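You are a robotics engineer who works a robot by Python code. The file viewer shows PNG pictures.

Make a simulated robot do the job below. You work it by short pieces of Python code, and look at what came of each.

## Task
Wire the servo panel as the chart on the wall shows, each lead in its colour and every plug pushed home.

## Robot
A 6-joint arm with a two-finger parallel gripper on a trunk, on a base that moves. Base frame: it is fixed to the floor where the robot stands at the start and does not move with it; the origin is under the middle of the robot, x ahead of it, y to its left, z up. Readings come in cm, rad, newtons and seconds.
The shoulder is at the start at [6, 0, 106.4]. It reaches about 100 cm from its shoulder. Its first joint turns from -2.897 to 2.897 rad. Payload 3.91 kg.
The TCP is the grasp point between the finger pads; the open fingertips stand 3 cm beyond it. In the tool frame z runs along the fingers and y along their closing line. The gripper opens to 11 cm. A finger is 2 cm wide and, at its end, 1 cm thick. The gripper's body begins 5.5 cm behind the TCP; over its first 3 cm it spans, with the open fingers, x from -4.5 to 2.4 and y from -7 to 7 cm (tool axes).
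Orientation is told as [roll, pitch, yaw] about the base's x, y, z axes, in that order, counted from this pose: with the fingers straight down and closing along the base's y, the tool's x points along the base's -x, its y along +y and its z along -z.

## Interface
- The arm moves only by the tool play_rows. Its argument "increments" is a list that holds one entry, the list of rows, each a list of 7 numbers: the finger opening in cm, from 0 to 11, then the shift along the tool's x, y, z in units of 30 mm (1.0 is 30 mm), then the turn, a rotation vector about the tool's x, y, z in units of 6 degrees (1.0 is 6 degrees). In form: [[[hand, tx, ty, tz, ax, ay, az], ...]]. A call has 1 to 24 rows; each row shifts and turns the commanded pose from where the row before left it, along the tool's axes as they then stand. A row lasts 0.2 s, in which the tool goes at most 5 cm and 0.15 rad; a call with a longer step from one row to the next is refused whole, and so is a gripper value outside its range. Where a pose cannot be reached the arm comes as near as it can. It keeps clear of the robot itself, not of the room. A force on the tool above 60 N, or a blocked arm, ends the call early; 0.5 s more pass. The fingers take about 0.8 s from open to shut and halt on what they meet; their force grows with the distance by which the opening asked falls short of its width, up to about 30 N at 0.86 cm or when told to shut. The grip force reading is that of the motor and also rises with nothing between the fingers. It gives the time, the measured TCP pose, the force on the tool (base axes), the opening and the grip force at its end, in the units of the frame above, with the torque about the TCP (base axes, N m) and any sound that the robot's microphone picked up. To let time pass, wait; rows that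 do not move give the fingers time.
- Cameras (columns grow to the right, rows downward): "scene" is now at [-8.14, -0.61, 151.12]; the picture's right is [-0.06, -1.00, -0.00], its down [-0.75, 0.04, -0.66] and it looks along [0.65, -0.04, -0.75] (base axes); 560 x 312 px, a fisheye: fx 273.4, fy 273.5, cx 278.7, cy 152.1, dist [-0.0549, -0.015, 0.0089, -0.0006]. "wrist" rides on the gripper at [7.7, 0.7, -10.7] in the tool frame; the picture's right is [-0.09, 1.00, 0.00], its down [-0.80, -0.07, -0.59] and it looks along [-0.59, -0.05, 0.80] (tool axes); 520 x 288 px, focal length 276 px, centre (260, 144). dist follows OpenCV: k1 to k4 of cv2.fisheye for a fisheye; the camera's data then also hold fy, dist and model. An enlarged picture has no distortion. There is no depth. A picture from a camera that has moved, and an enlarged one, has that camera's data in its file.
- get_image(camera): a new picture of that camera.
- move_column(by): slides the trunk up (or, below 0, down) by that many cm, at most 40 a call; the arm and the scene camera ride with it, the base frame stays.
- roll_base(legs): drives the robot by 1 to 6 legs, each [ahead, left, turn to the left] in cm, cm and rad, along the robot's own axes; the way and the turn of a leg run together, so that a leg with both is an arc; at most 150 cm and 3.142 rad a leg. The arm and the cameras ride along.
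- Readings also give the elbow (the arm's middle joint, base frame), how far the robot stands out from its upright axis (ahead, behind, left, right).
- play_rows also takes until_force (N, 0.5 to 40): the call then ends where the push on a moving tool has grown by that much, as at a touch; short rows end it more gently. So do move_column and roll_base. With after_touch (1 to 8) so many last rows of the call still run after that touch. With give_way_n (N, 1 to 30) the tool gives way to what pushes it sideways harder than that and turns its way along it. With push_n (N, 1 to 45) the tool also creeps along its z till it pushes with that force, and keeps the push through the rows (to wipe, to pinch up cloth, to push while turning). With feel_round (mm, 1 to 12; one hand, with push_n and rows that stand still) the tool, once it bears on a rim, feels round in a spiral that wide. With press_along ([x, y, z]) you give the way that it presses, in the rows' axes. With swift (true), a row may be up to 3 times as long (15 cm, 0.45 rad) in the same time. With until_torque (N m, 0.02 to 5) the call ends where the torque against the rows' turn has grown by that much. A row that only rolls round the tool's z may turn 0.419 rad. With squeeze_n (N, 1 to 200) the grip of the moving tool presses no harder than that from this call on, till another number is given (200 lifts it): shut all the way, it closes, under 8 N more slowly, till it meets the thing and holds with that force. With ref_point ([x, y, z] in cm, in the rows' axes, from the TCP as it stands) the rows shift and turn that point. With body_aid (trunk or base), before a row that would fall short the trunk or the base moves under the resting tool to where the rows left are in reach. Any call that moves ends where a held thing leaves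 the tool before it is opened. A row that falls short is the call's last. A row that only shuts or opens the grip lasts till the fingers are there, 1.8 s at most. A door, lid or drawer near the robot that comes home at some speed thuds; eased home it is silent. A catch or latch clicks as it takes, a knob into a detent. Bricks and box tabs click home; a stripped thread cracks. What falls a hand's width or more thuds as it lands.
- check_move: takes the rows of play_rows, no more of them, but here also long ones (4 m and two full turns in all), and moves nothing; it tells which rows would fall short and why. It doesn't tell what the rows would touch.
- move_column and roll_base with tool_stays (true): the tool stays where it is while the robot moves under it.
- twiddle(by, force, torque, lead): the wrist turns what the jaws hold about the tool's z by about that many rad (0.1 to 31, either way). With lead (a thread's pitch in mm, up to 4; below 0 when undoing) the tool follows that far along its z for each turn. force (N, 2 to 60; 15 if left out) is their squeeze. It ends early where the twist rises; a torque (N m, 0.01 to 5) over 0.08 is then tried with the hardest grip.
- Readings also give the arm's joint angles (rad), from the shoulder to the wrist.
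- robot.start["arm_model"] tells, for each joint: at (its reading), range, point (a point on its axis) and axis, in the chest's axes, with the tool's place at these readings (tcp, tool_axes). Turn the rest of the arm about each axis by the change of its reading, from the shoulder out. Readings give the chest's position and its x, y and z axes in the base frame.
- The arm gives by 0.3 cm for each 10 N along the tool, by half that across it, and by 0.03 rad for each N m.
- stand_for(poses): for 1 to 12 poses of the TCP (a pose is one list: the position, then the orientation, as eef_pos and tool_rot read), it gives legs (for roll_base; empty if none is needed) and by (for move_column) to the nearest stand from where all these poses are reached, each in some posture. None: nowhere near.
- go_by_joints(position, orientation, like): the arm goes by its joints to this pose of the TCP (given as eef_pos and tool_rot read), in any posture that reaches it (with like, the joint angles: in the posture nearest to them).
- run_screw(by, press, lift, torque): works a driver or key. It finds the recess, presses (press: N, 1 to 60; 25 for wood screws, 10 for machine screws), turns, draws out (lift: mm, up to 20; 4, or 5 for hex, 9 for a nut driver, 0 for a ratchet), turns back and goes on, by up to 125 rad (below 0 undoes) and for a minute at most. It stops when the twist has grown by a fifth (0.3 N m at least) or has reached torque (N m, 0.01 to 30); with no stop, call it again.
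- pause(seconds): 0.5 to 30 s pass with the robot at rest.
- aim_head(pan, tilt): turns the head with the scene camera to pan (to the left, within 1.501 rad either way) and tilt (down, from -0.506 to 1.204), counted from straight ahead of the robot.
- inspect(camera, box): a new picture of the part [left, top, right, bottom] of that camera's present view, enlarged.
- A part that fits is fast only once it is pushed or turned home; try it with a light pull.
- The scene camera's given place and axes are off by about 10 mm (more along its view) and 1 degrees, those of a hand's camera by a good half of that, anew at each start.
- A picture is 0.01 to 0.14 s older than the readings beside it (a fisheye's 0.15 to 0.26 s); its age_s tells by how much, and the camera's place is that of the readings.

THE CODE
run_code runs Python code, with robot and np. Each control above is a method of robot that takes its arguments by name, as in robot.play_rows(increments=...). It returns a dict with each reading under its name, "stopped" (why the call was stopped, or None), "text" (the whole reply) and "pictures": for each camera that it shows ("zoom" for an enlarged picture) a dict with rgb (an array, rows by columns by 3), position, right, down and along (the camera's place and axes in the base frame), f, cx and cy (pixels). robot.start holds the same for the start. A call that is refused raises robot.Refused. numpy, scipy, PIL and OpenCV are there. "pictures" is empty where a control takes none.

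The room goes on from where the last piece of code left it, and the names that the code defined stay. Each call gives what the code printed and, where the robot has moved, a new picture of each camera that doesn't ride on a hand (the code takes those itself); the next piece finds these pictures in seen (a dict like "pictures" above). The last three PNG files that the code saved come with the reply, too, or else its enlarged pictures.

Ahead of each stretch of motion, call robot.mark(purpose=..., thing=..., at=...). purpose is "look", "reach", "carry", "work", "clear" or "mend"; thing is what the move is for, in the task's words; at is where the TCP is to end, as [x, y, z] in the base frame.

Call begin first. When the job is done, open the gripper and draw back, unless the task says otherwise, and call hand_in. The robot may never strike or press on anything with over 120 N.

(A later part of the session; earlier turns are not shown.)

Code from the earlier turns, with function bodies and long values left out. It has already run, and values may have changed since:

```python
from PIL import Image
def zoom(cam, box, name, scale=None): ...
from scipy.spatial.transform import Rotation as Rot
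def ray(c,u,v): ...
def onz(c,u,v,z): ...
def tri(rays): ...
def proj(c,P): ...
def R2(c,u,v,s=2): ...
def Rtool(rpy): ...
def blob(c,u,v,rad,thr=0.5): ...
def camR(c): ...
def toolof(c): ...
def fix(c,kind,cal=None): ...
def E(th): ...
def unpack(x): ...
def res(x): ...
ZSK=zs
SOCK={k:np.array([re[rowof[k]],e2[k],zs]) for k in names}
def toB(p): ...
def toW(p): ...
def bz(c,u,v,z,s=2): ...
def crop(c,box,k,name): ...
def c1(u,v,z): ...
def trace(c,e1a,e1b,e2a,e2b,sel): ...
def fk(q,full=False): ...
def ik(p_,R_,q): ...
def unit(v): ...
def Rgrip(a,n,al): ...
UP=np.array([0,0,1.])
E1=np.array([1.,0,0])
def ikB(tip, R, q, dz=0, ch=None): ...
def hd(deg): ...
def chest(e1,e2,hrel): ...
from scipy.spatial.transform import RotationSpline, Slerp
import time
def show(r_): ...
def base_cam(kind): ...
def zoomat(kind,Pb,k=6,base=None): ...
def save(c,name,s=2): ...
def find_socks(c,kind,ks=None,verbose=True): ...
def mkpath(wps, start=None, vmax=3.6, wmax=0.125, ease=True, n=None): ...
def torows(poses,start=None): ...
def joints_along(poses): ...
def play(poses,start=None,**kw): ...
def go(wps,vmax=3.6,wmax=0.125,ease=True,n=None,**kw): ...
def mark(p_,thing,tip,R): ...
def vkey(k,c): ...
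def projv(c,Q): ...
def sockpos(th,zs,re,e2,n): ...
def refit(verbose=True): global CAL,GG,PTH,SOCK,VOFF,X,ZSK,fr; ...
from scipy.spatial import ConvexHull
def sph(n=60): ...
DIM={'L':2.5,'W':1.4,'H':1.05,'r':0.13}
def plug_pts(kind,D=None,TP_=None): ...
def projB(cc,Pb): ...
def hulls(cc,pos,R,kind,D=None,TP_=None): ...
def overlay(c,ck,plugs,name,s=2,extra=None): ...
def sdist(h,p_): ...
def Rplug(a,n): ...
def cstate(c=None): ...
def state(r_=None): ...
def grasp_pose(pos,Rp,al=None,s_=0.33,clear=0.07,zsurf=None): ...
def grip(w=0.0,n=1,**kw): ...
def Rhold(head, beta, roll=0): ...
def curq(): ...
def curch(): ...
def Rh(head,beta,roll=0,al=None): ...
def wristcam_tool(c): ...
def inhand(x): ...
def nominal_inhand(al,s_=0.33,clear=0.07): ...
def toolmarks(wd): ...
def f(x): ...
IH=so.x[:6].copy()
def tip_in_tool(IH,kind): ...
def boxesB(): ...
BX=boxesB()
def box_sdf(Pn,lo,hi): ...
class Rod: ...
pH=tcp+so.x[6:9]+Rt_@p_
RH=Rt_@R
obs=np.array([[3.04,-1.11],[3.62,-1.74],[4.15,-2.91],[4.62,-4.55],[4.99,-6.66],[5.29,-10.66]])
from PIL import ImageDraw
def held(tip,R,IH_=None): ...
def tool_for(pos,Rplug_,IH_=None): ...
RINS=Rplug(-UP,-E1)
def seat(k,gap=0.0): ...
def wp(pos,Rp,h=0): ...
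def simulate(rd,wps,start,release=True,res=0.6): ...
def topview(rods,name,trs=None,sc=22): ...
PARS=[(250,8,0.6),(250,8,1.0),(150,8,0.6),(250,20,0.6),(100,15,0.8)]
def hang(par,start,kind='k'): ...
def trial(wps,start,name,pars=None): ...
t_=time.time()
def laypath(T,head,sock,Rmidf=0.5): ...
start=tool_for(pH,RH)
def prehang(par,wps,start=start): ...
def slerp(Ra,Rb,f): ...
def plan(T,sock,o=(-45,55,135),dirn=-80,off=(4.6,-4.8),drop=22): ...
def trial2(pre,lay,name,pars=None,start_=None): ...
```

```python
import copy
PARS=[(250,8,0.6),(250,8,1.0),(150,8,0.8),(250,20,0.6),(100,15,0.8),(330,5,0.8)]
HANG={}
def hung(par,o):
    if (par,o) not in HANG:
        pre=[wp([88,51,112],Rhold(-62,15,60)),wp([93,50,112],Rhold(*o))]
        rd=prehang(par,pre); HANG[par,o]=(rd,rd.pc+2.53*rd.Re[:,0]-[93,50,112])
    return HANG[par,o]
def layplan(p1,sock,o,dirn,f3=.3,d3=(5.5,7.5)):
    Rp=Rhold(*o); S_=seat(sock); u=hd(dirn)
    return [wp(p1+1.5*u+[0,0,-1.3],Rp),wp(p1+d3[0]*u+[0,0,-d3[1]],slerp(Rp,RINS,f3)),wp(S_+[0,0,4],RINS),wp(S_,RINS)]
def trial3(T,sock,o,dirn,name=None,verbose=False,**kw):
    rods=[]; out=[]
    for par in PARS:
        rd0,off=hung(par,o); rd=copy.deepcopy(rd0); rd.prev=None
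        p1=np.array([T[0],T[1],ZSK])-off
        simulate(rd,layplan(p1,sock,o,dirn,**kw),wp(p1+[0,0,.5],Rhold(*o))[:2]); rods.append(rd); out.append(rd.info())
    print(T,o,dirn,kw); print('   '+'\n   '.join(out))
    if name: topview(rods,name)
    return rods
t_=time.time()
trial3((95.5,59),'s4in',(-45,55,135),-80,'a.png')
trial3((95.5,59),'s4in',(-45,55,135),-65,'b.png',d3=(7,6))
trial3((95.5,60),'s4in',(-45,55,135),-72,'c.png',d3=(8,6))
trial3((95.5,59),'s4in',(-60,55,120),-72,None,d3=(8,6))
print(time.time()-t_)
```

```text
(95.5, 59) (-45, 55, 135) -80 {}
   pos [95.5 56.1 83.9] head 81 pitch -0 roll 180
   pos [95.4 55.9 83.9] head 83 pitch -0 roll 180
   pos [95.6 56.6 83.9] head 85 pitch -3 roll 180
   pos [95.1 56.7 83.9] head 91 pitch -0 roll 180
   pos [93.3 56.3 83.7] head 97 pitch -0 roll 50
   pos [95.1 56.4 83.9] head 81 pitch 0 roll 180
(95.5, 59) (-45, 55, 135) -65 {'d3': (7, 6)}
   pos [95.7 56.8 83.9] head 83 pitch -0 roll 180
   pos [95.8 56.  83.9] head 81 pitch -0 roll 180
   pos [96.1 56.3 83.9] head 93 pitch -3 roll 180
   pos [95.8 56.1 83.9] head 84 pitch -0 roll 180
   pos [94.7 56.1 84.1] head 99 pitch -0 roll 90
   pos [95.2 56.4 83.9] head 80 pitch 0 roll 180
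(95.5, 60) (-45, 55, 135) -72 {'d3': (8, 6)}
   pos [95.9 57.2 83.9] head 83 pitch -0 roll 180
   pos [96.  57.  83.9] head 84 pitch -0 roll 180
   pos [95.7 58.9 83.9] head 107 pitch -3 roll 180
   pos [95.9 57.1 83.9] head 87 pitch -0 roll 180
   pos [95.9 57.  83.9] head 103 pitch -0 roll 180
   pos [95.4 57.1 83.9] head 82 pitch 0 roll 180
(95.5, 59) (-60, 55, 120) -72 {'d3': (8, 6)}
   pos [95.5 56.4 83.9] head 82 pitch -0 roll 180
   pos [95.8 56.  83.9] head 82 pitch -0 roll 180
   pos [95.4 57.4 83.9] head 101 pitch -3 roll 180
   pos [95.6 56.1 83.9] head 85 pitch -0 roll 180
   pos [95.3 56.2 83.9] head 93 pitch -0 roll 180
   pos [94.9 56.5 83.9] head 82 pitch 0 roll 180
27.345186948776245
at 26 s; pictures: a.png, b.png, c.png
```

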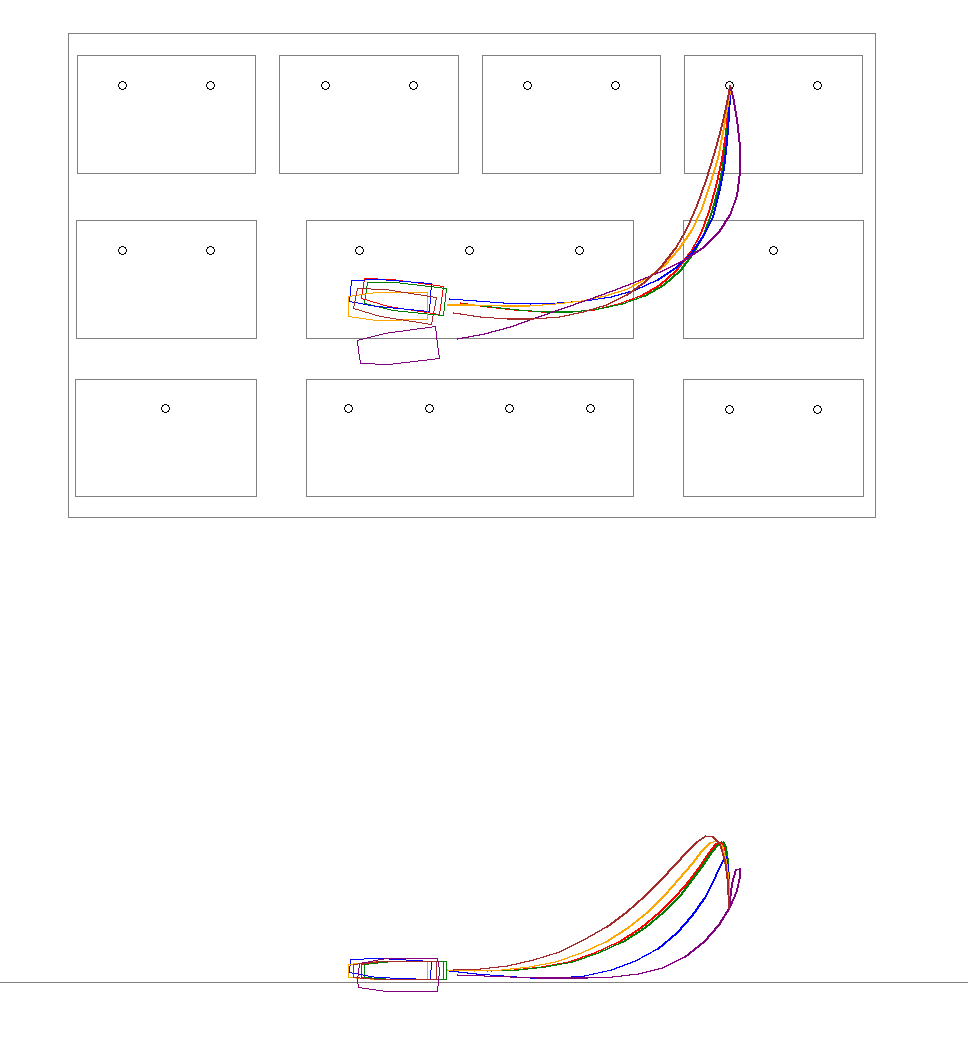

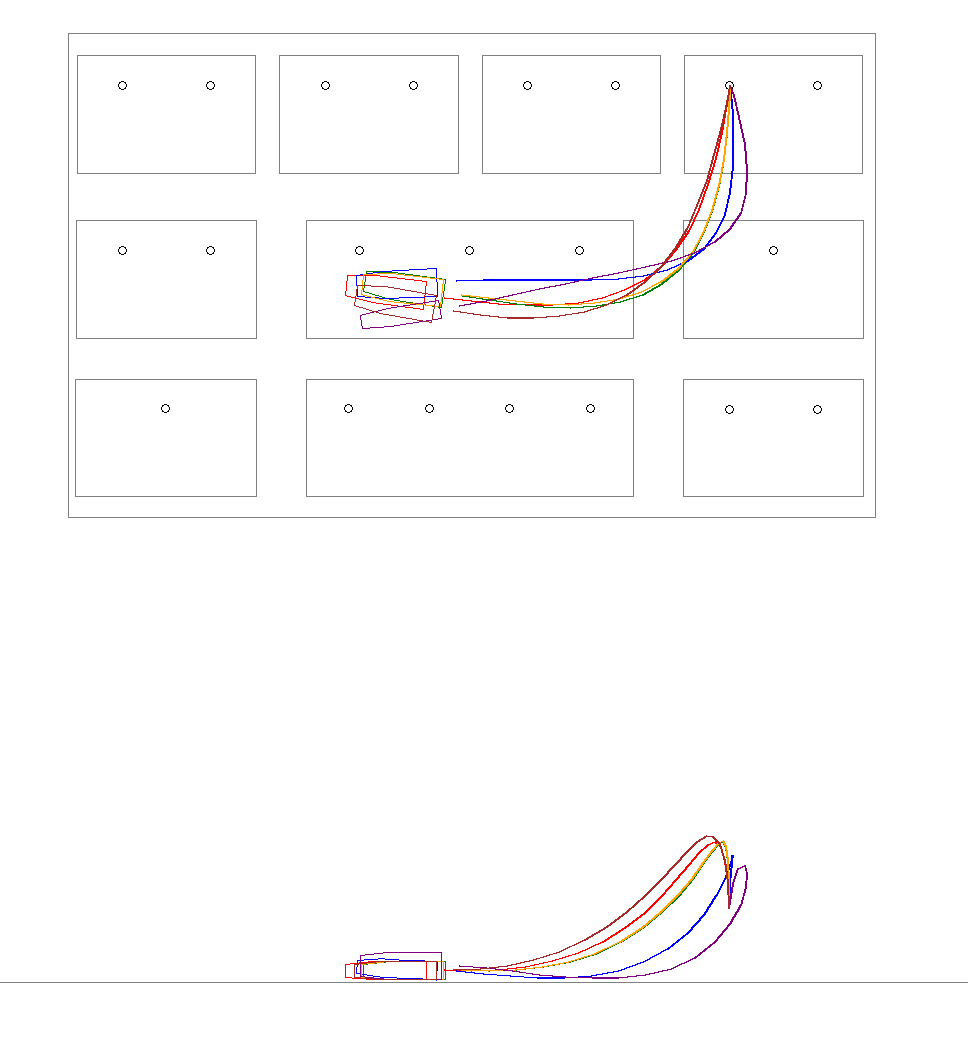

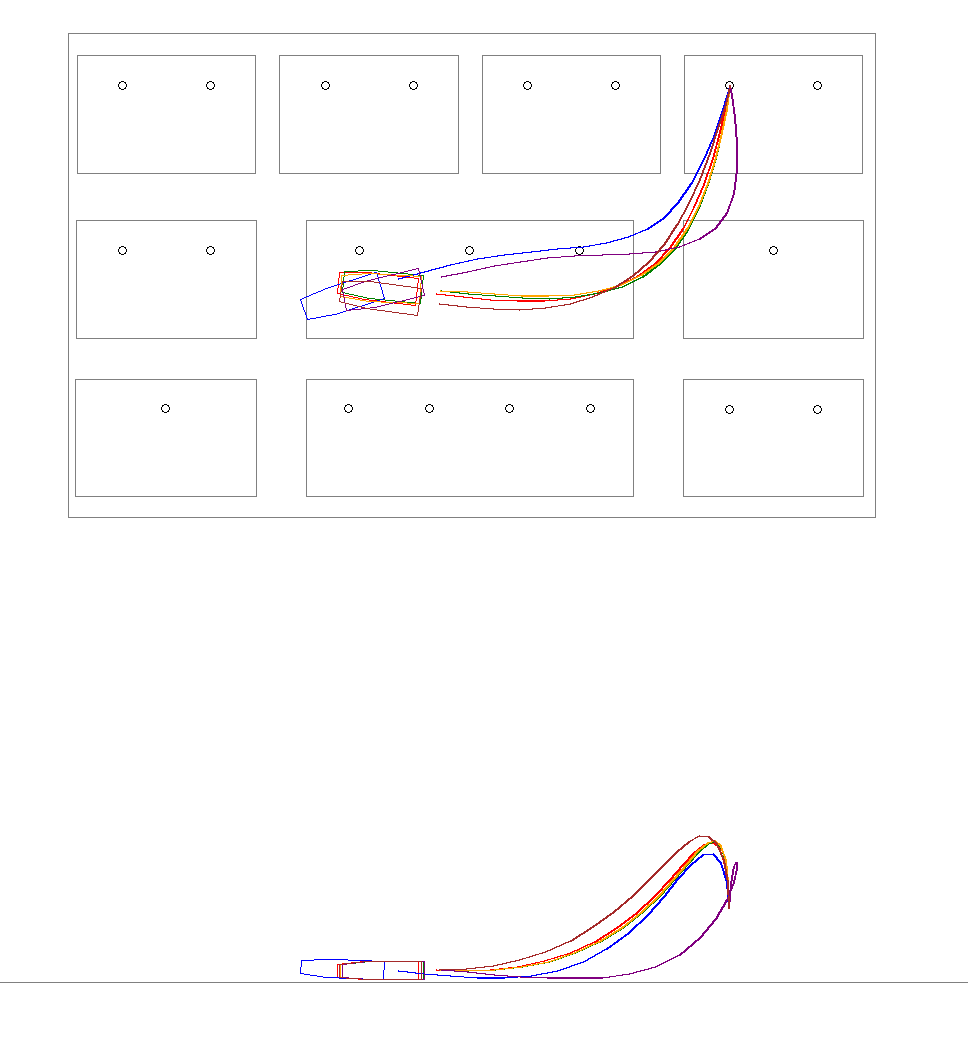

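```python
O1=(-55,55,125)
for par in PARS: print(par,hung(par,O1)[1])
T1=np.array([95.8,59.3,ZSK]); off=np.array([-4.3,6.0,-21.4]); p1=T1-off
w_=[wp([89,52,111.3],Rhold(-64,15,55)),wp(p1+[0,0,2.2],Rhold(*O1))]
ps=mkpath(w_,vmax=2.5,wmax=0.13); print(joints_along(ps))
ps2=mkpath(layplan(p1,'s4in',O1,-72,d3=(8,6)),ps[-1][:2],vmax=1.5,wmax=0.1); print(joints_along(ps+ps2))
cm=robot.check_move(increments=[torows(ps)[:24]]); print(cm['text'])
```

```text
(250, 8, 0.6) [ -4.121   5.885 -21.378]
(250, 8, 1.0) [ -4.121   5.885 -21.378]
(150, 8, 0.8) [ -3.232   4.616 -22.417]
(250, 20, 0.6) [ -3.424   4.89  -22.135]
(100, 15, 0.8) [ -2.468   3.525 -23.362]
(330, 5, 0.8) [ -5.166   7.378 -20.314]
rows 21 ik ok True limit hit False min [ 0.91  0.25  1.17 -1.44  0.58 -1.32] max [ 1.2   0.48  1.48 -0.81  1.82  1.15] max step [0.02 0.04 0.03 0.09 0.11 0.21]
True
rows 41 ik ok True limit hit False min [ 0.91  0.25  1.17 -1.62  0.33 -1.32] max [ 1.46  0.73  1.51 -0.17  1.82  1.35] max step [0.03 0.04 0.05 0.25 0.11 0.21]
True
every row is in reach
at 26 s; pictures: scene
```

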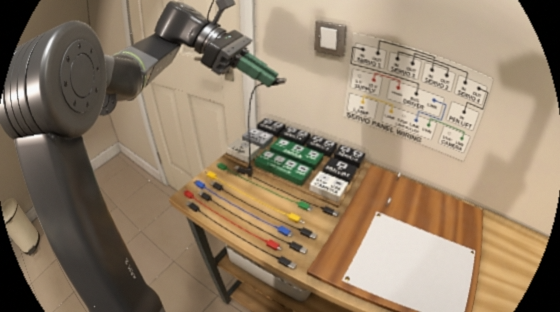

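```python
r=play(ps)
S=base_cam('scene')
c=zoomat('scene',[97,56,96],3,S); save(c,'a.png')
c3=zoomat('scene',T1+[0,0,3],8,S); save(c3,'b.png')
save(base_cam('wrist'),'c.png')
```

```text
t=30.8 tip [100.11  53.39 106.9 ] z [ 0.906 -0.257 -0.337] y [ 0.077  0.882 -0.465] F [ 0.5  0.4 -1.1] w 1.4 gf 30.5 q [ 1.19  0.48  1.43 -1.44  0.61  1.15] stop: None
    ["joints allow a turn about the tool's z of: [1.745, -4.014]"]
    err [ 0.04  0.21 -0.04] [-0.007 -0.001  0.009]
at 33 s; pictures: scene, a.png, b.png, c.png
```

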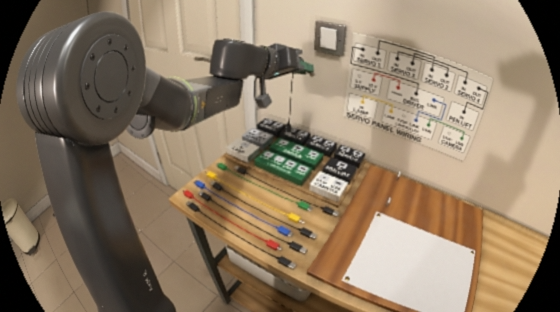

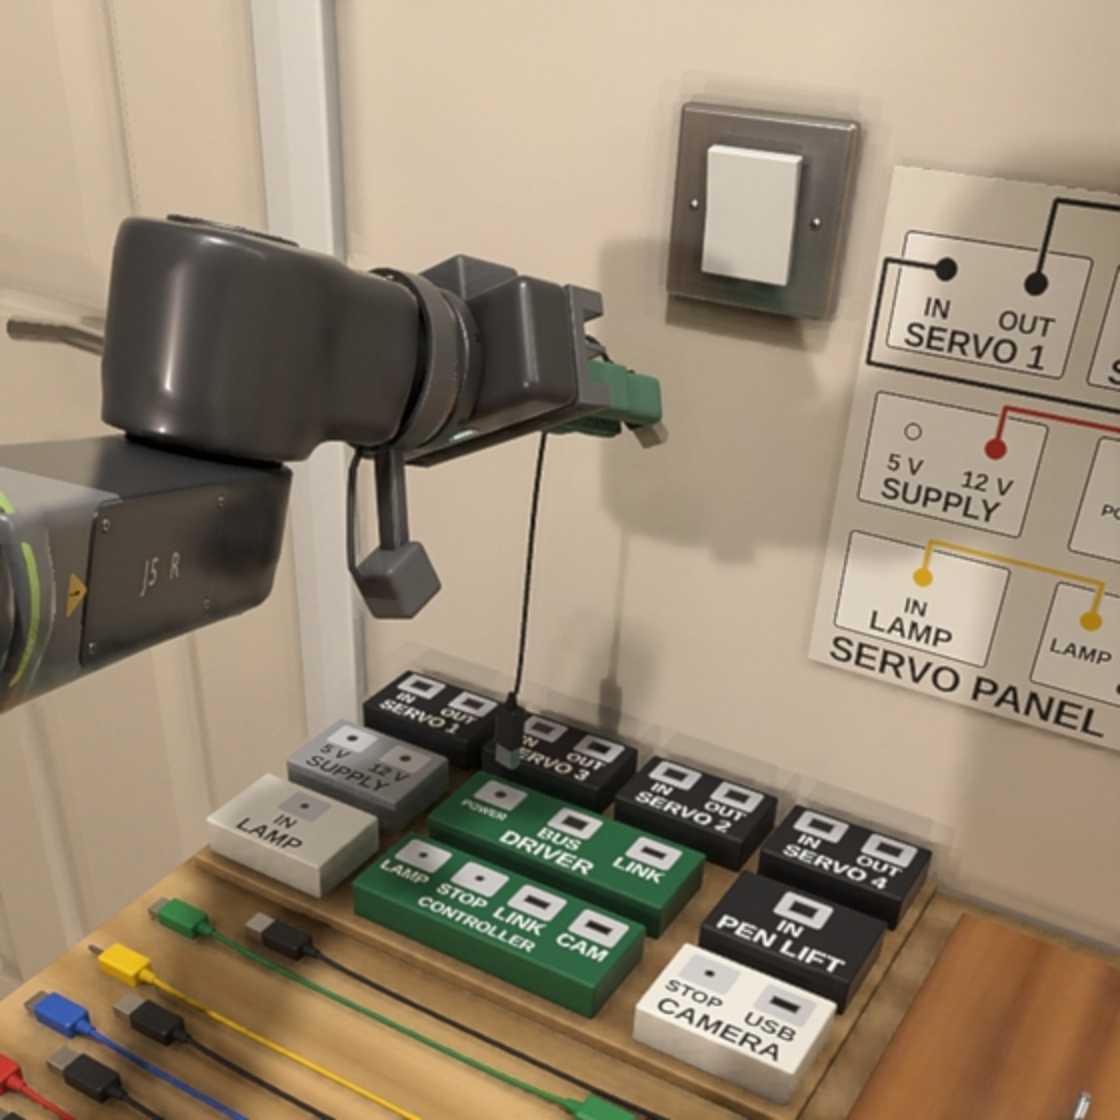

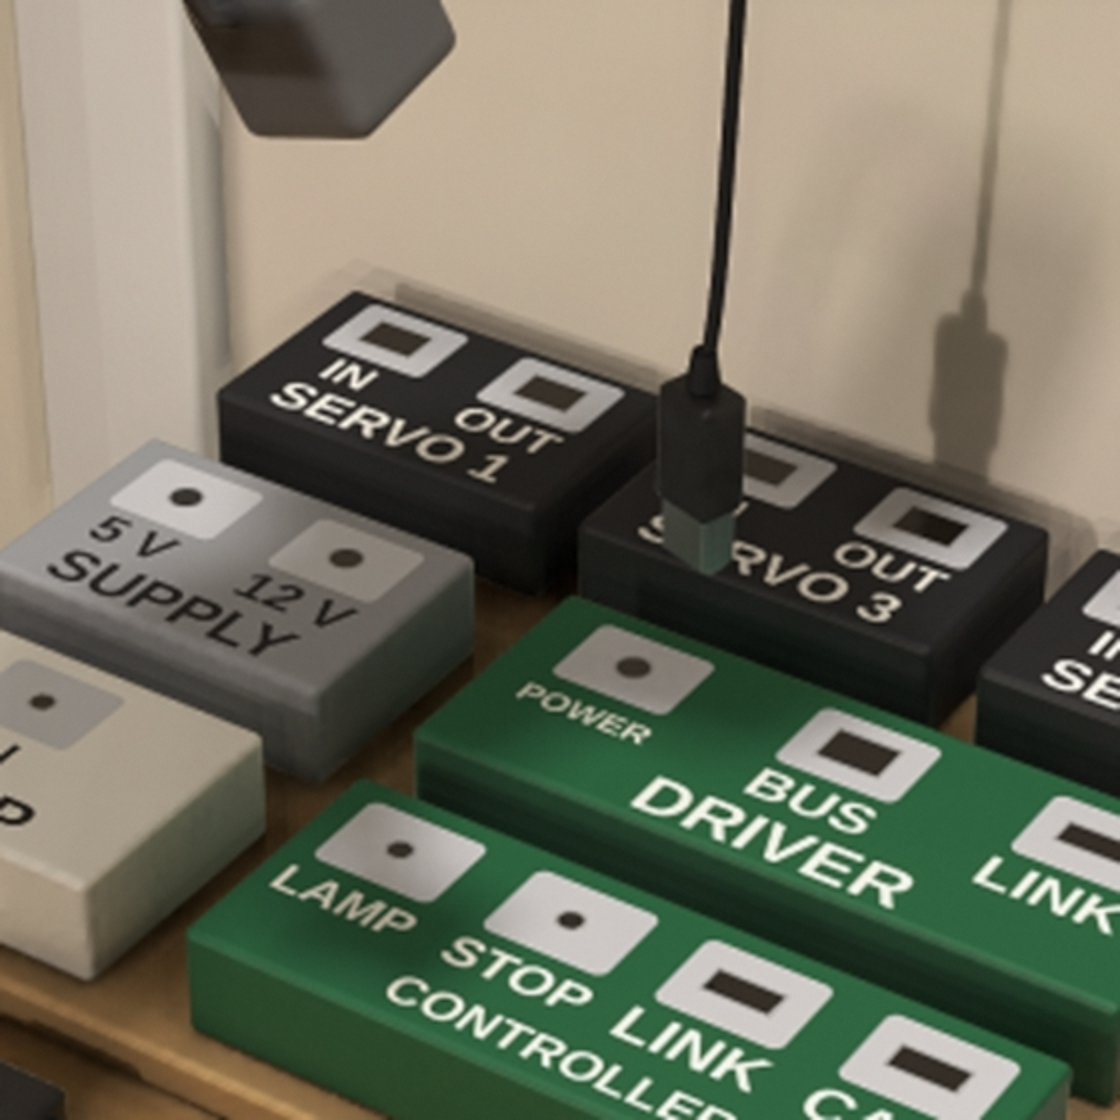

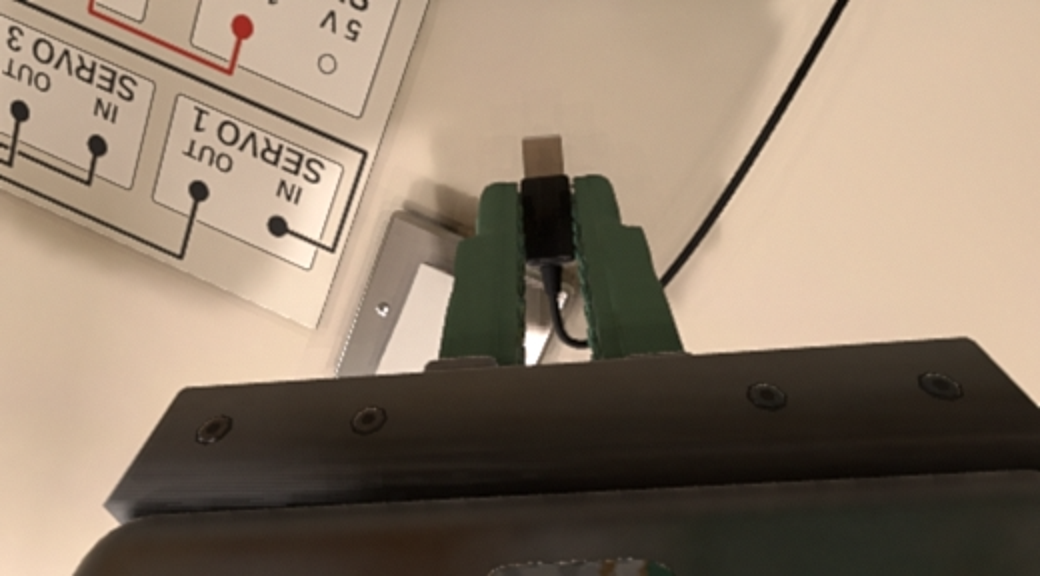

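```python
Wc=base_cam('wrist'); S=base_cam('scene')
c=zoomat('scene',[97,56,96],3,S); c3=zoomat('scene',T1+[0,0,3],8,S); save(c3,'b.png'); save(Wc,'c.png')
cw_=fix(Wc,'w'); cs_=fix(c,'s'); cs3=fix(c3,'s')
def rayB(cc,u,v,s=2):
    o,d=ray(cc,u/s,v/s); return toB(o),toB(d)
o,d1=rayB(cs_,545,435); _,d2=rayB(cs_,515,690); nrm=np.cross(d1,d2)
for uv in [(662,287),(715,214),(760,145),(843,0)]:
    ow,dw=rayB(cw_,*uv); print(ow+dw*((o-ow)@nrm)/(dw@nrm))
for e1 in (95.5,96,96.5,97,97.5):
    print(e1,[ (lambda od:(od[0]+od[1]*(e1-od[0][0])/od[1][0]).round(2))(rayB(cs3,*uv)) for uv in [(705,346),(700,562)]])
print(held(*state())[0])
```

```text
[ 98.33   56.928 107.139]
[ 98.878  57.408 104.936]
[ 99.021  57.653 102.961]
[98.536 57.689 99.502]
95.5 [array([95.5 , 56.14, 92.54]), array([95.5 , 56.09, 88.02])]
96 [array([96.  , 56.44, 92.19]), array([96.  , 56.38, 87.63])]
96.5 [array([96.5 , 56.73, 91.84]), array([96.5 , 56.68, 87.24])]
97 [array([97.  , 57.02, 91.49]), array([97.  , 56.97, 86.85])]
97.5 [array([97.5 , 57.31, 91.14]), array([97.5 , 57.26, 86.45])]
[100.217  53.531 107.008]
at 33 s; pictures: b.png, c.png
```

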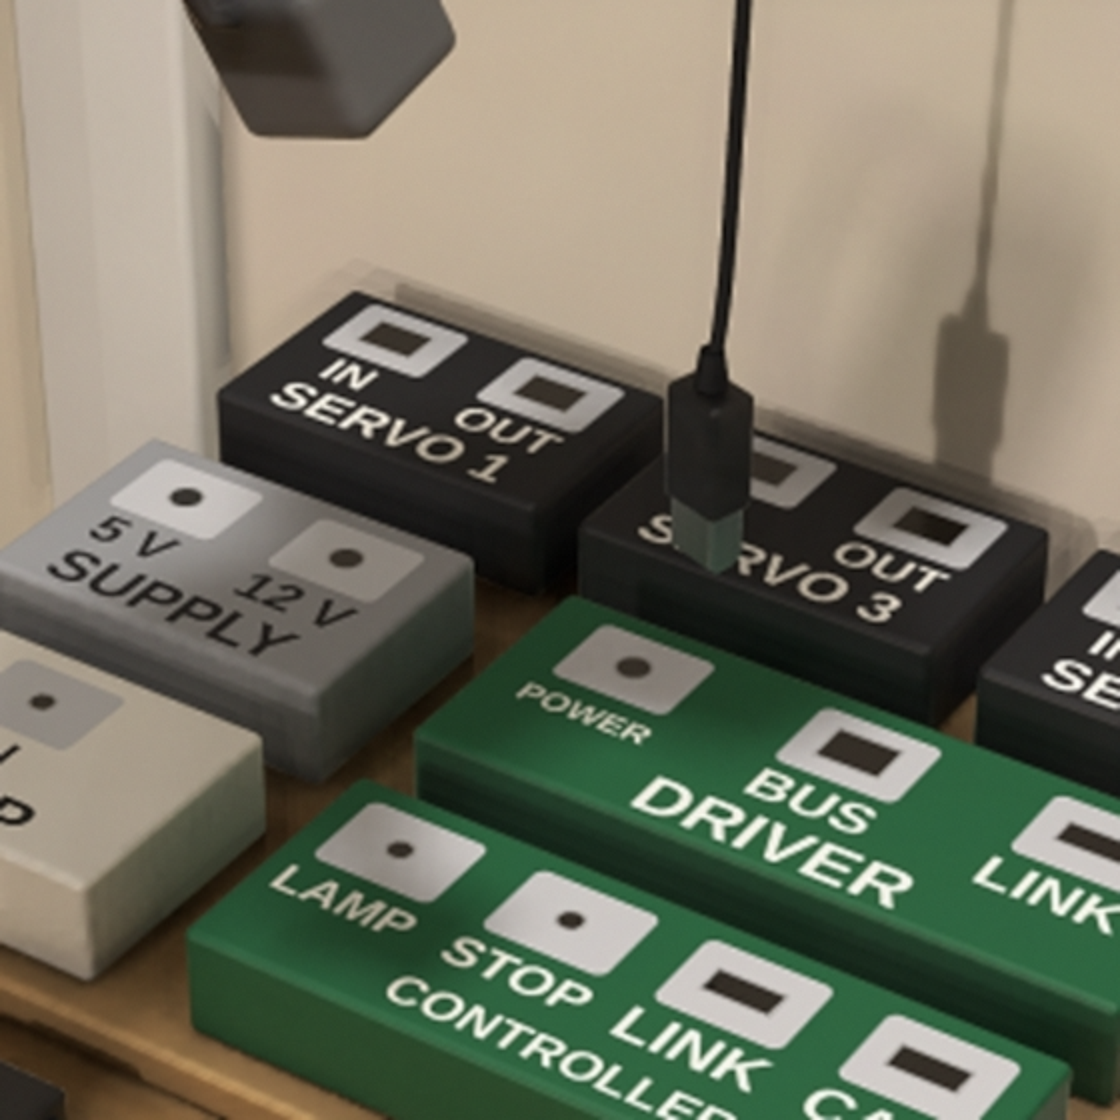

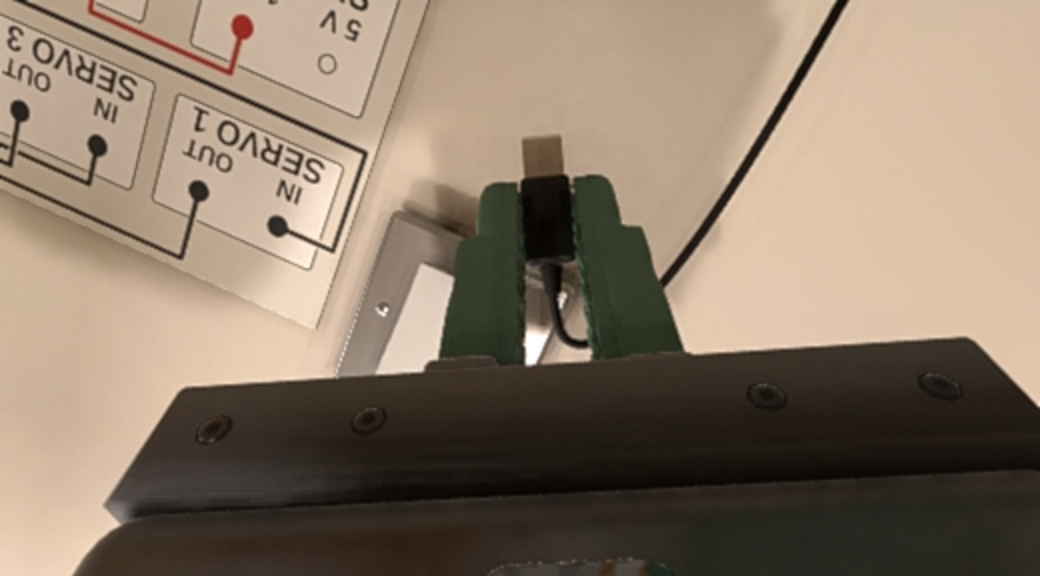

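```python
cz=robot.inspect(camera='wrist',box=[215,85,395,185])['pictures']['zoom']
a=(np.clip(cz['rgb']/255.,0,1)**0.6*255).astype(np.uint8); save(a,'a.png')
c5=zoomat('scene',[98.7,58,88],12); a=(np.clip(c5['rgb']/255.,0,1)**0.6*255).astype(np.uint8); save(a,'b.png')
c6=zoomat('scene',[99,55,105],7); a=(np.clip(c6['rgb']/255.,0,1)**0.7*255).astype(np.uint8); save(a,'c.png')
print(toB(fix(Wc,'w')['position']))
```

```text
[ 84.089  53.95  105.126]
at 33 s; pictures: a.png, b.png, c.png
```

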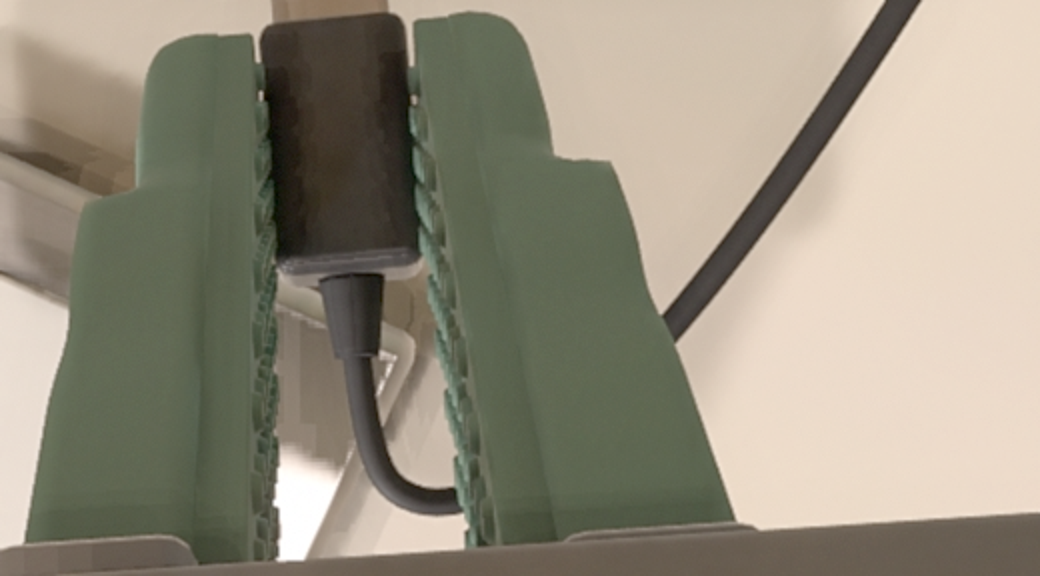

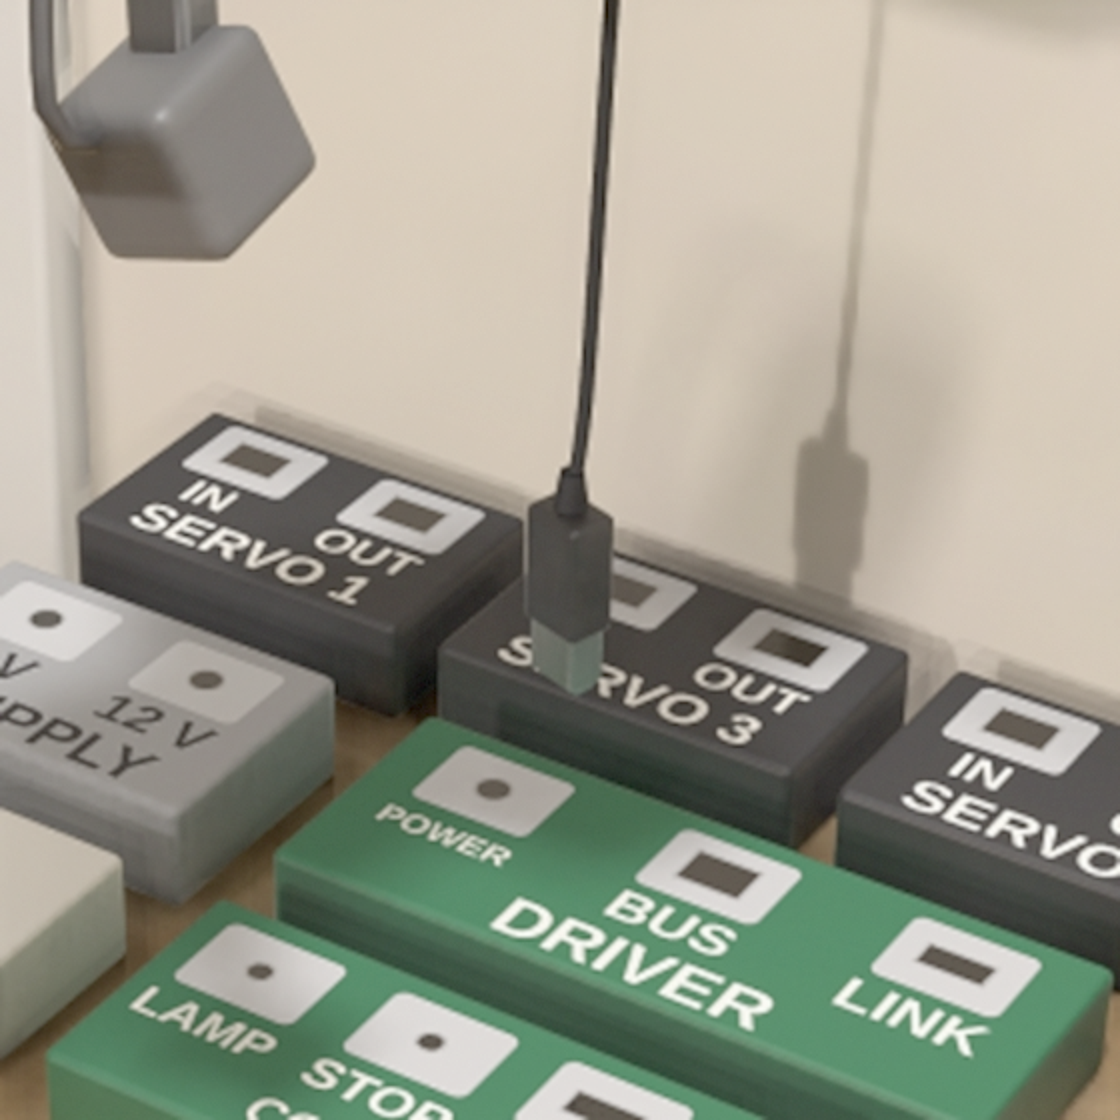

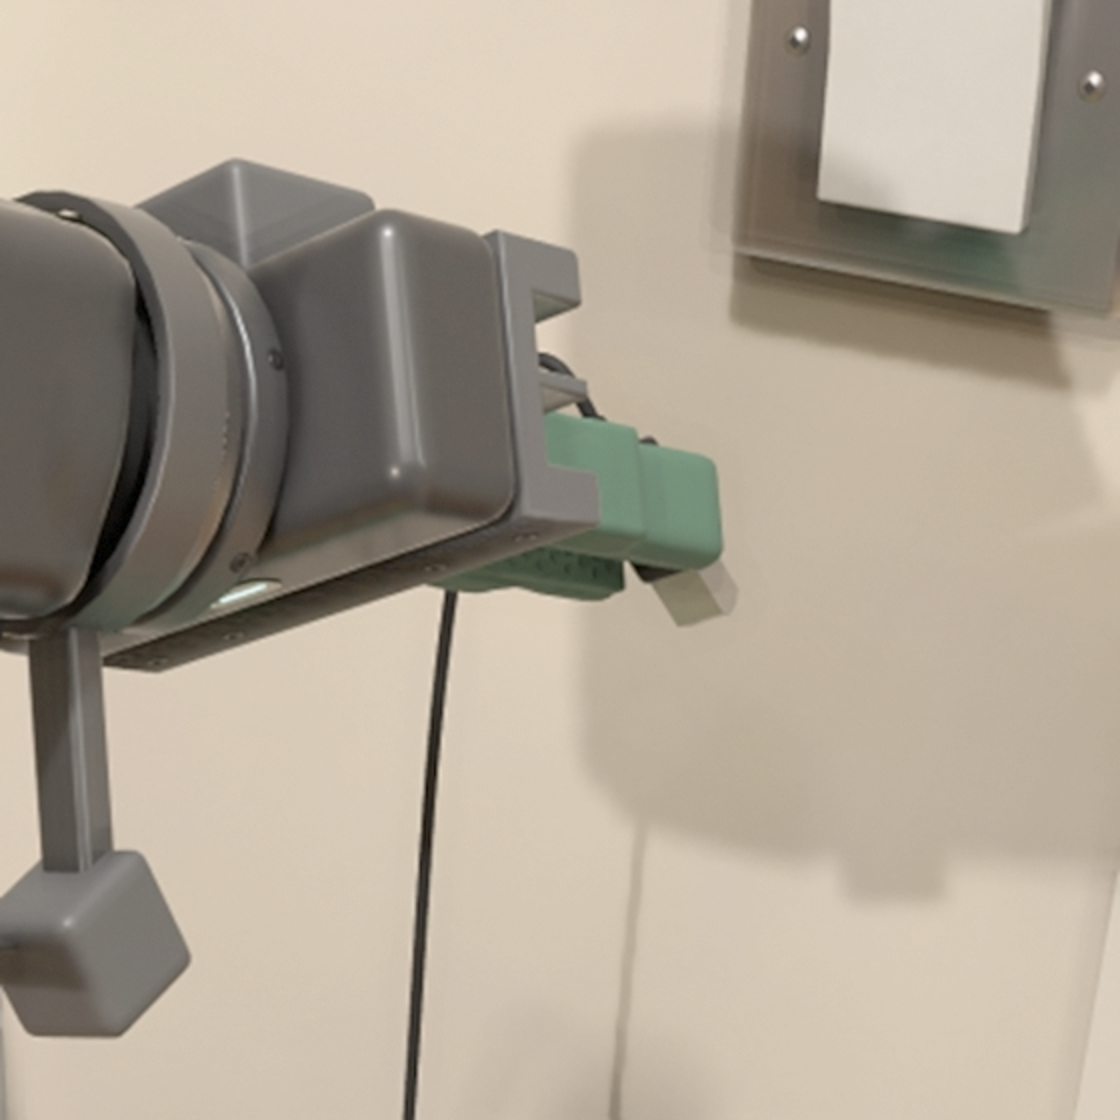

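```python
tt,Rt_=state(); tcp=tt-3*Rt_[:,2]; pp_,Rp_=held(tt,Rt_)
overlay(c6,'s',[(pp_,Rp_,'k')],'c.png')
def dark_line(c,v0,v1,u0,step=12,w=14):
    g=c['rgb'].astype(float).mean(2); out=[]; u=u0
    for v in range(v0,v1,step):
        seg=g[v,int(u-w):int(u+w)]; wt=np.clip(seg.max()*0.7+seg.min()*0.3-seg,0,None); u=int(u-w)+(wt*(np.arange(len(seg))+.5)).sum()/wt.sum(); out.append((u,v+.5))
    return np.array(out)
ls=dark_line(c6,302,556,225); lw=dark_line(cz,2,160,452,step=10,w=22)
cs6=fix(c6,'s'); czw=fix(cz,'w')
tm=toolmarks(1.42)
for k in('sc0','sc1','sc2','sc3'): print(k,2*projB(cs6,tcp+Rt_@tm[k])[0])
for uv in lw[::3]:
    ow,dw=rayB(czw,*uv,1); ts=np.linspace(10,25,600); Q=ow+ts[:,None]*dw; q=projB(cs6,Q); e=q[:,0]-np.interp(q[:,1],ls[:,1],ls[:,0]); i=np.abs(e).argmin(); print(Q[i].round(2),q[i].round(0),'tool',(Rt_.T@(Q[i]-tcp)).round(2),'cm per px',round(abs((ts[i+5]-ts[i])/(e[i+5]-e[i])),2))
g=cz['rgb'].astype(float).mean(2)
for v in (20,60,100,140):
    u=np.interp(v,lw[:,1],lw[:,0]); seg=g[v,int(u-22):int(u+22)]; print(v,((seg.max()-seg)/(seg.max()-np.median(np.sort(seg)[:6]))).clip(0,1).sum().round(1))
print(cz['f'])
```

```text
sc0 [528.924 532.681]
sc1 [438.613 563.187]
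sc2 [235.697 631.73 ]
sc3 [159.604 657.433]
[ 99.68  57.73 103.65] [223. 318.] tool [0.93 5.23 2.49] cm per px 0.17
[ 99.67  57.66 104.27] [225. 304.] tool [0.46 4.88 2.28] cm per px 0.16
[ 99.39  57.52 104.92] [225. 292.] tool [0.1  4.43 1.85] cm per px 0.14
[ 99.06  57.36 105.55] [225. 280.] tool [-0.22  3.97  1.38] cm per px 0.13
[ 98.69  57.16 106.18] [225. 268.] tool [-0.5   3.47  0.88] cm per px 0.13
[ 98.26  56.94 106.8 ] [225. 257.] tool [-0.73  2.96  0.34] cm per px 0.12
20 20.5
60 21.0
100 18.8
140 19.4
794.5
at 33 s; pictures: c.png
```

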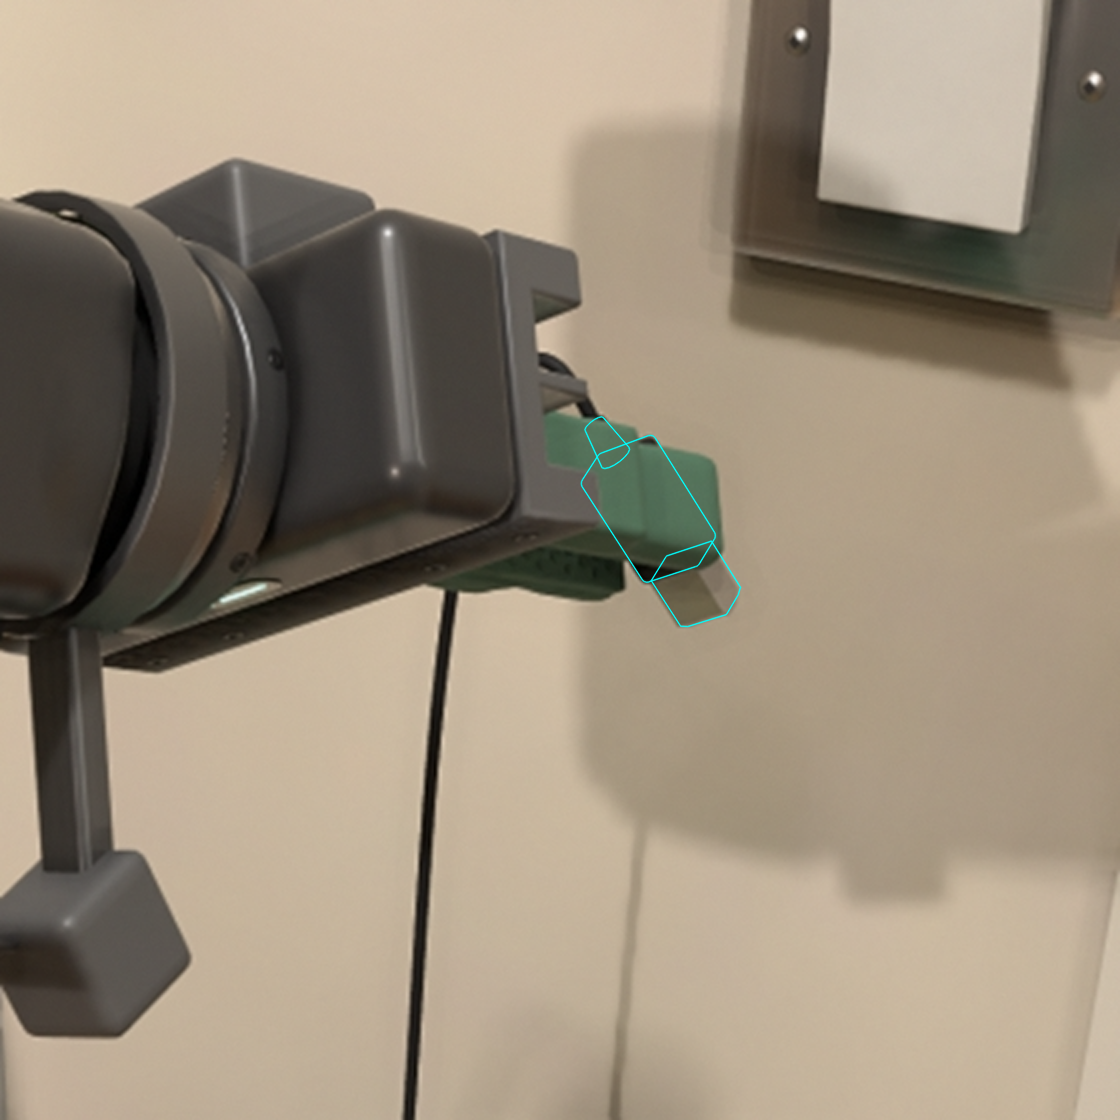

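```python
class Rod2(Rod):
    def __init__(s,EI=150,mp=8,mu=0.8,gj=0.8,kink=0.0,fr=0.0,fing=0.0,k0=2.5,N=16,kind='k'):
        Rod.__init__(s,EI,EI*gj,mp,mu,N,kind); s.k[[0,-1],1:]*=k0/1.5; s.th0=np.zeros_like(s.th); s.fr=fr; s.fing=fing
        # rest shape: the lying S-curve, scaled (rotation about local y turns the tangent toward -n)
        s.th0[0,1]=kink; s.th0[1:4,1]=-kink/3*0.6; s.th0[-1,1]=kink; s.th0[-4:-1,1]=-kink/3*0.6
    def cont(s,Pn,tool):
        bx=np.r_[BX,s.extra]; sd,nr=box_sdf(Pn,bx[:,0],bx[:,1]); sd=sd-s.rad[:,None]; i,j=np.nonzero(sd<0.02); out=[(i,sd[i,j],nr[i,j],np.ones(len(i)))]
        if tool is not None:
            tp,tR,wd=tool; h=wd/2; e=s.fing+0.15
            fb=np.array([[[-1-e,h,-6],[1,h+1+e,3]],[[-1-e,-h-1-e,-6],[1,-h,3]],[[-1-e,h,-6],[1,h+1.6+e,.7]],[[-1-e,-h-1.6-e,-6],[1,-h,.7]],[[-2.4,-5.8,-12],[2.4,5.8,-5.5]]])
            sd,nr=box_sdf((Pn-tp)@tR,fb[:,0],fb[:,1]); sd=sd-s.rad[:,None]; sd[:1]=1; i,j=np.nonzero(sd<0.02); out.append((i,sd[i,j],nr[i,j]@tR.T,np.zeros(len(i))))
        return [np.concatenate(a) for a in zip(*out)]
    def step(s,pos,Rp,tool=None,iters=14,damp=0.05,KC=3000.):
        if s.prev is None: s.prev=s.fk(s.th,pos,Rp)[0]; s.lam=np.zeros(len(s.prev)); s.nrm=np.tile(UP,(len(s.prev),1))
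        P0=s.prev; eps=0.004; tp0=s.th.copy()
        def en(th):
            Pn,Rs,Re=s.fk(th,pos,Rp); i,sd,nr,fm=s.cont(Pn,tool); d=Pn-P0; dt=d-(d*s.nrm).sum(1)[:,None]*s.nrm; dn=np.sqrt((dt**2).sum(1)+eps**2)
            E_=.5*(s.k*(th-s.th0)**2).sum()+s.w@Pn[:,2]+.5*KC*(np.minimum(sd,0)**2).sum()+s.mu*s.lam@dn+.5*damp*(d**2).sum()+s.fr*np.sqrt((th-tp0)**2+1e-6).sum()
            return E_,(Pn,Rs,Re,i,sd,nr,fm,d,dt,dn)
        E0,D=en(s.th)
        for it in range(iters):
            Pn,Rs,Re,i,sd,nr,fm,d,dt,dn=D
            K=np.zeros((s.N+1,3,3)); t=s.th; K[:,0,1],K[:,0,2],K[:,1,0],K[:,1,2],K[:,2,0],K[:,2,1]=-t[:,2],t[:,1],t[:,2],-t[:,0],-t[:,1],t[:,0]
            A=Rs@(np.eye(3)+K/2+K@K/6)
            rel=(Pn[:,None,:]-Pn[None,:s.N+1,:])*s.mask[...,None]
            J=np.cross(A.transpose(0,2,1)[None],rel[:,:,None,:]).transpose(0,3,1,2).reshape(len(Pn),3,-1)
            F=np.outer(s.w,UP)+damp*d+(s.mu*s.lam/dn)[:,None]*dt; Hp=(damp+0.02)*np.eye(3)[None]+(s.mu*s.lam/dn)[:,None,None]*(np.eye(3)-s.nrm[:,:,None]*s.nrm[:,None,:])
            np.add.at(F,i,KC*np.minimum(sd,0)[:,None]*nr); np.add.at(Hp,i,KC*np.where(sd<0,1,.05)[:,None,None]*nr[:,:,None]*nr[:,None,:])
            wf=s.fr/np.sqrt((s.th-tp0)**2+1e-6)
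            Jf=J.reshape(-1,J.shape[2]); g=(s.k*(s.th-s.th0)+wf*(s.th-tp0)).ravel()+Jf.T@F.ravel(); H_=np.diag((s.k*1.3+wf*(0.1 if it==0 else 1)).ravel())+Jf.T@(Hp@J).reshape(-1,J.shape[2])
            dx=-np.linalg.solve(H_,g).reshape(-1,3); mv=np.abs(Jf@dx.ravel()).max(); a=min(1,0.5/max(mv,1e-9))
            for ls in range(7):
                E1_,D1=en(s.th+a*dx)
                if E1_<E0: break
                a*=.4
            else: break
            s.th=s.th+a*dx; D=D1; E0=E1_
            if it%4==3 or it==iters-1:
                i,sd,nr,fm=D[3:7]; Fn=np.zeros_like(P0); np.add.at(Fn,i,(-KC*np.minimum(sd,0)*fm)[:,None]*nr); lam=np.linalg.norm(Fn,axis=1); s.nrm=np.where((lam>1e-9)[:,None],Fn/np.maximum(lam,1e-9)[:,None],s.nrm); s.lam=.5*s.lam+.5*np.minimum(lam,60); E0,D=en(s.th)
        s.prev=D[0]; s.Re=D[2]; s.pc=D[0][s.N]+s.c0*s.Re[:,0]; return s
now=state()
def replay(kw):
    rd=Rod2(**kw)
    for i in range(25): rd.step(*held(*start),damp=0.01)
    q=rd.prev[:rd.N+1]-pH; a=np.interp(-obs[:,1],-q[:,2],q@hd(108)).round(1)
    simulate(rd,[w_[0],now+(0,)],start,release=False,res=1.0)
    for i in range(15): rd.step(*held(*now),tool=(now[0]-3*now[1][:,2],now[1],1.45),damp=0.01)
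    tipL=rd.pc+2.53*rd.Re[:,0]; n_=rd.Re[:,2]
    print(kw,a,'tip',tipL.round(1),'n az %.0f'%(np.degrees(np.arctan2(n_[1],n_[0]))%360)); return rd
print('observed',obs[:,0],'tip ~[99.8 58.6 84.6] n az 161')
for kw in [dict(),dict(fing=0.5),dict(kink=0.15),dict(kink=0.3),dict(fr=8),dict(fr=15),dict(fr=15,EI=100),dict(fr=25,EI=60),dict(kink=.15,gj=.3),dict(fr=10,gj=.3),dict(fr=10,k0=5,EI=120)]: replay(kw)
```

```text
observed [3.04 3.62 4.15 4.62 4.99 5.29] tip ~[99.8 58.6 84.6] n az 161
{} [3.  3.5 4.1 4.5 4.8 4.9] tip [96.8 58.4 85.2] n az 250
{'fing': 0.5} [3.  3.5 4.1 4.5 4.8 4.9] tip [97.4 59.  85.4] n az 236
{'kink': 0.15} [2.7 3.3 3.8 4.3 4.5 4.7] tip [97.6 58.9 85.4] n az 234
{'kink': 0.3} [2.6 3.1 3.6 4.  4.3 4.5] tip [98.6 59.3 85.6] n az 216
{'fr': 8} [3.  3.5 4.1 4.5 4.8 4.9] tip [97.4 58.7 85.2] n az 226
{'fr': 15} [3.  3.5 4.1 4.5 4.8 4.9] tip [98.4 59.1 85.4] n az 189
{'fr': 15, 'EI': 100} [2.8 3.3 3.8 4.1 4.3 4.4] tip [99.1 58.3 84.8] n az 170
{'fr': 25, 'EI': 60} [2.7 3.1 3.6 3.8 4.  4.1] tip [100.2  57.5  84.3] n az 148
{'kink': 0.15, 'gj': 0.3} [2.7 3.3 3.8 4.3 4.5 4.7] tip [97.6 58.9 85.4] n az 237
{'fr': 10, 'gj': 0.3} [3.  3.5 4.1 4.5 4.8 4.9] tip [97.8 58.9 85.3] n az 182
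{'fr': 10, 'k0': 5, 'EI': 120} [3.3 3.7 4.2 4.6 4.8 4.9] tip [98.  58.5 85.5] n az 202
at 33 s; pictures: none, as the robot has not moved
```

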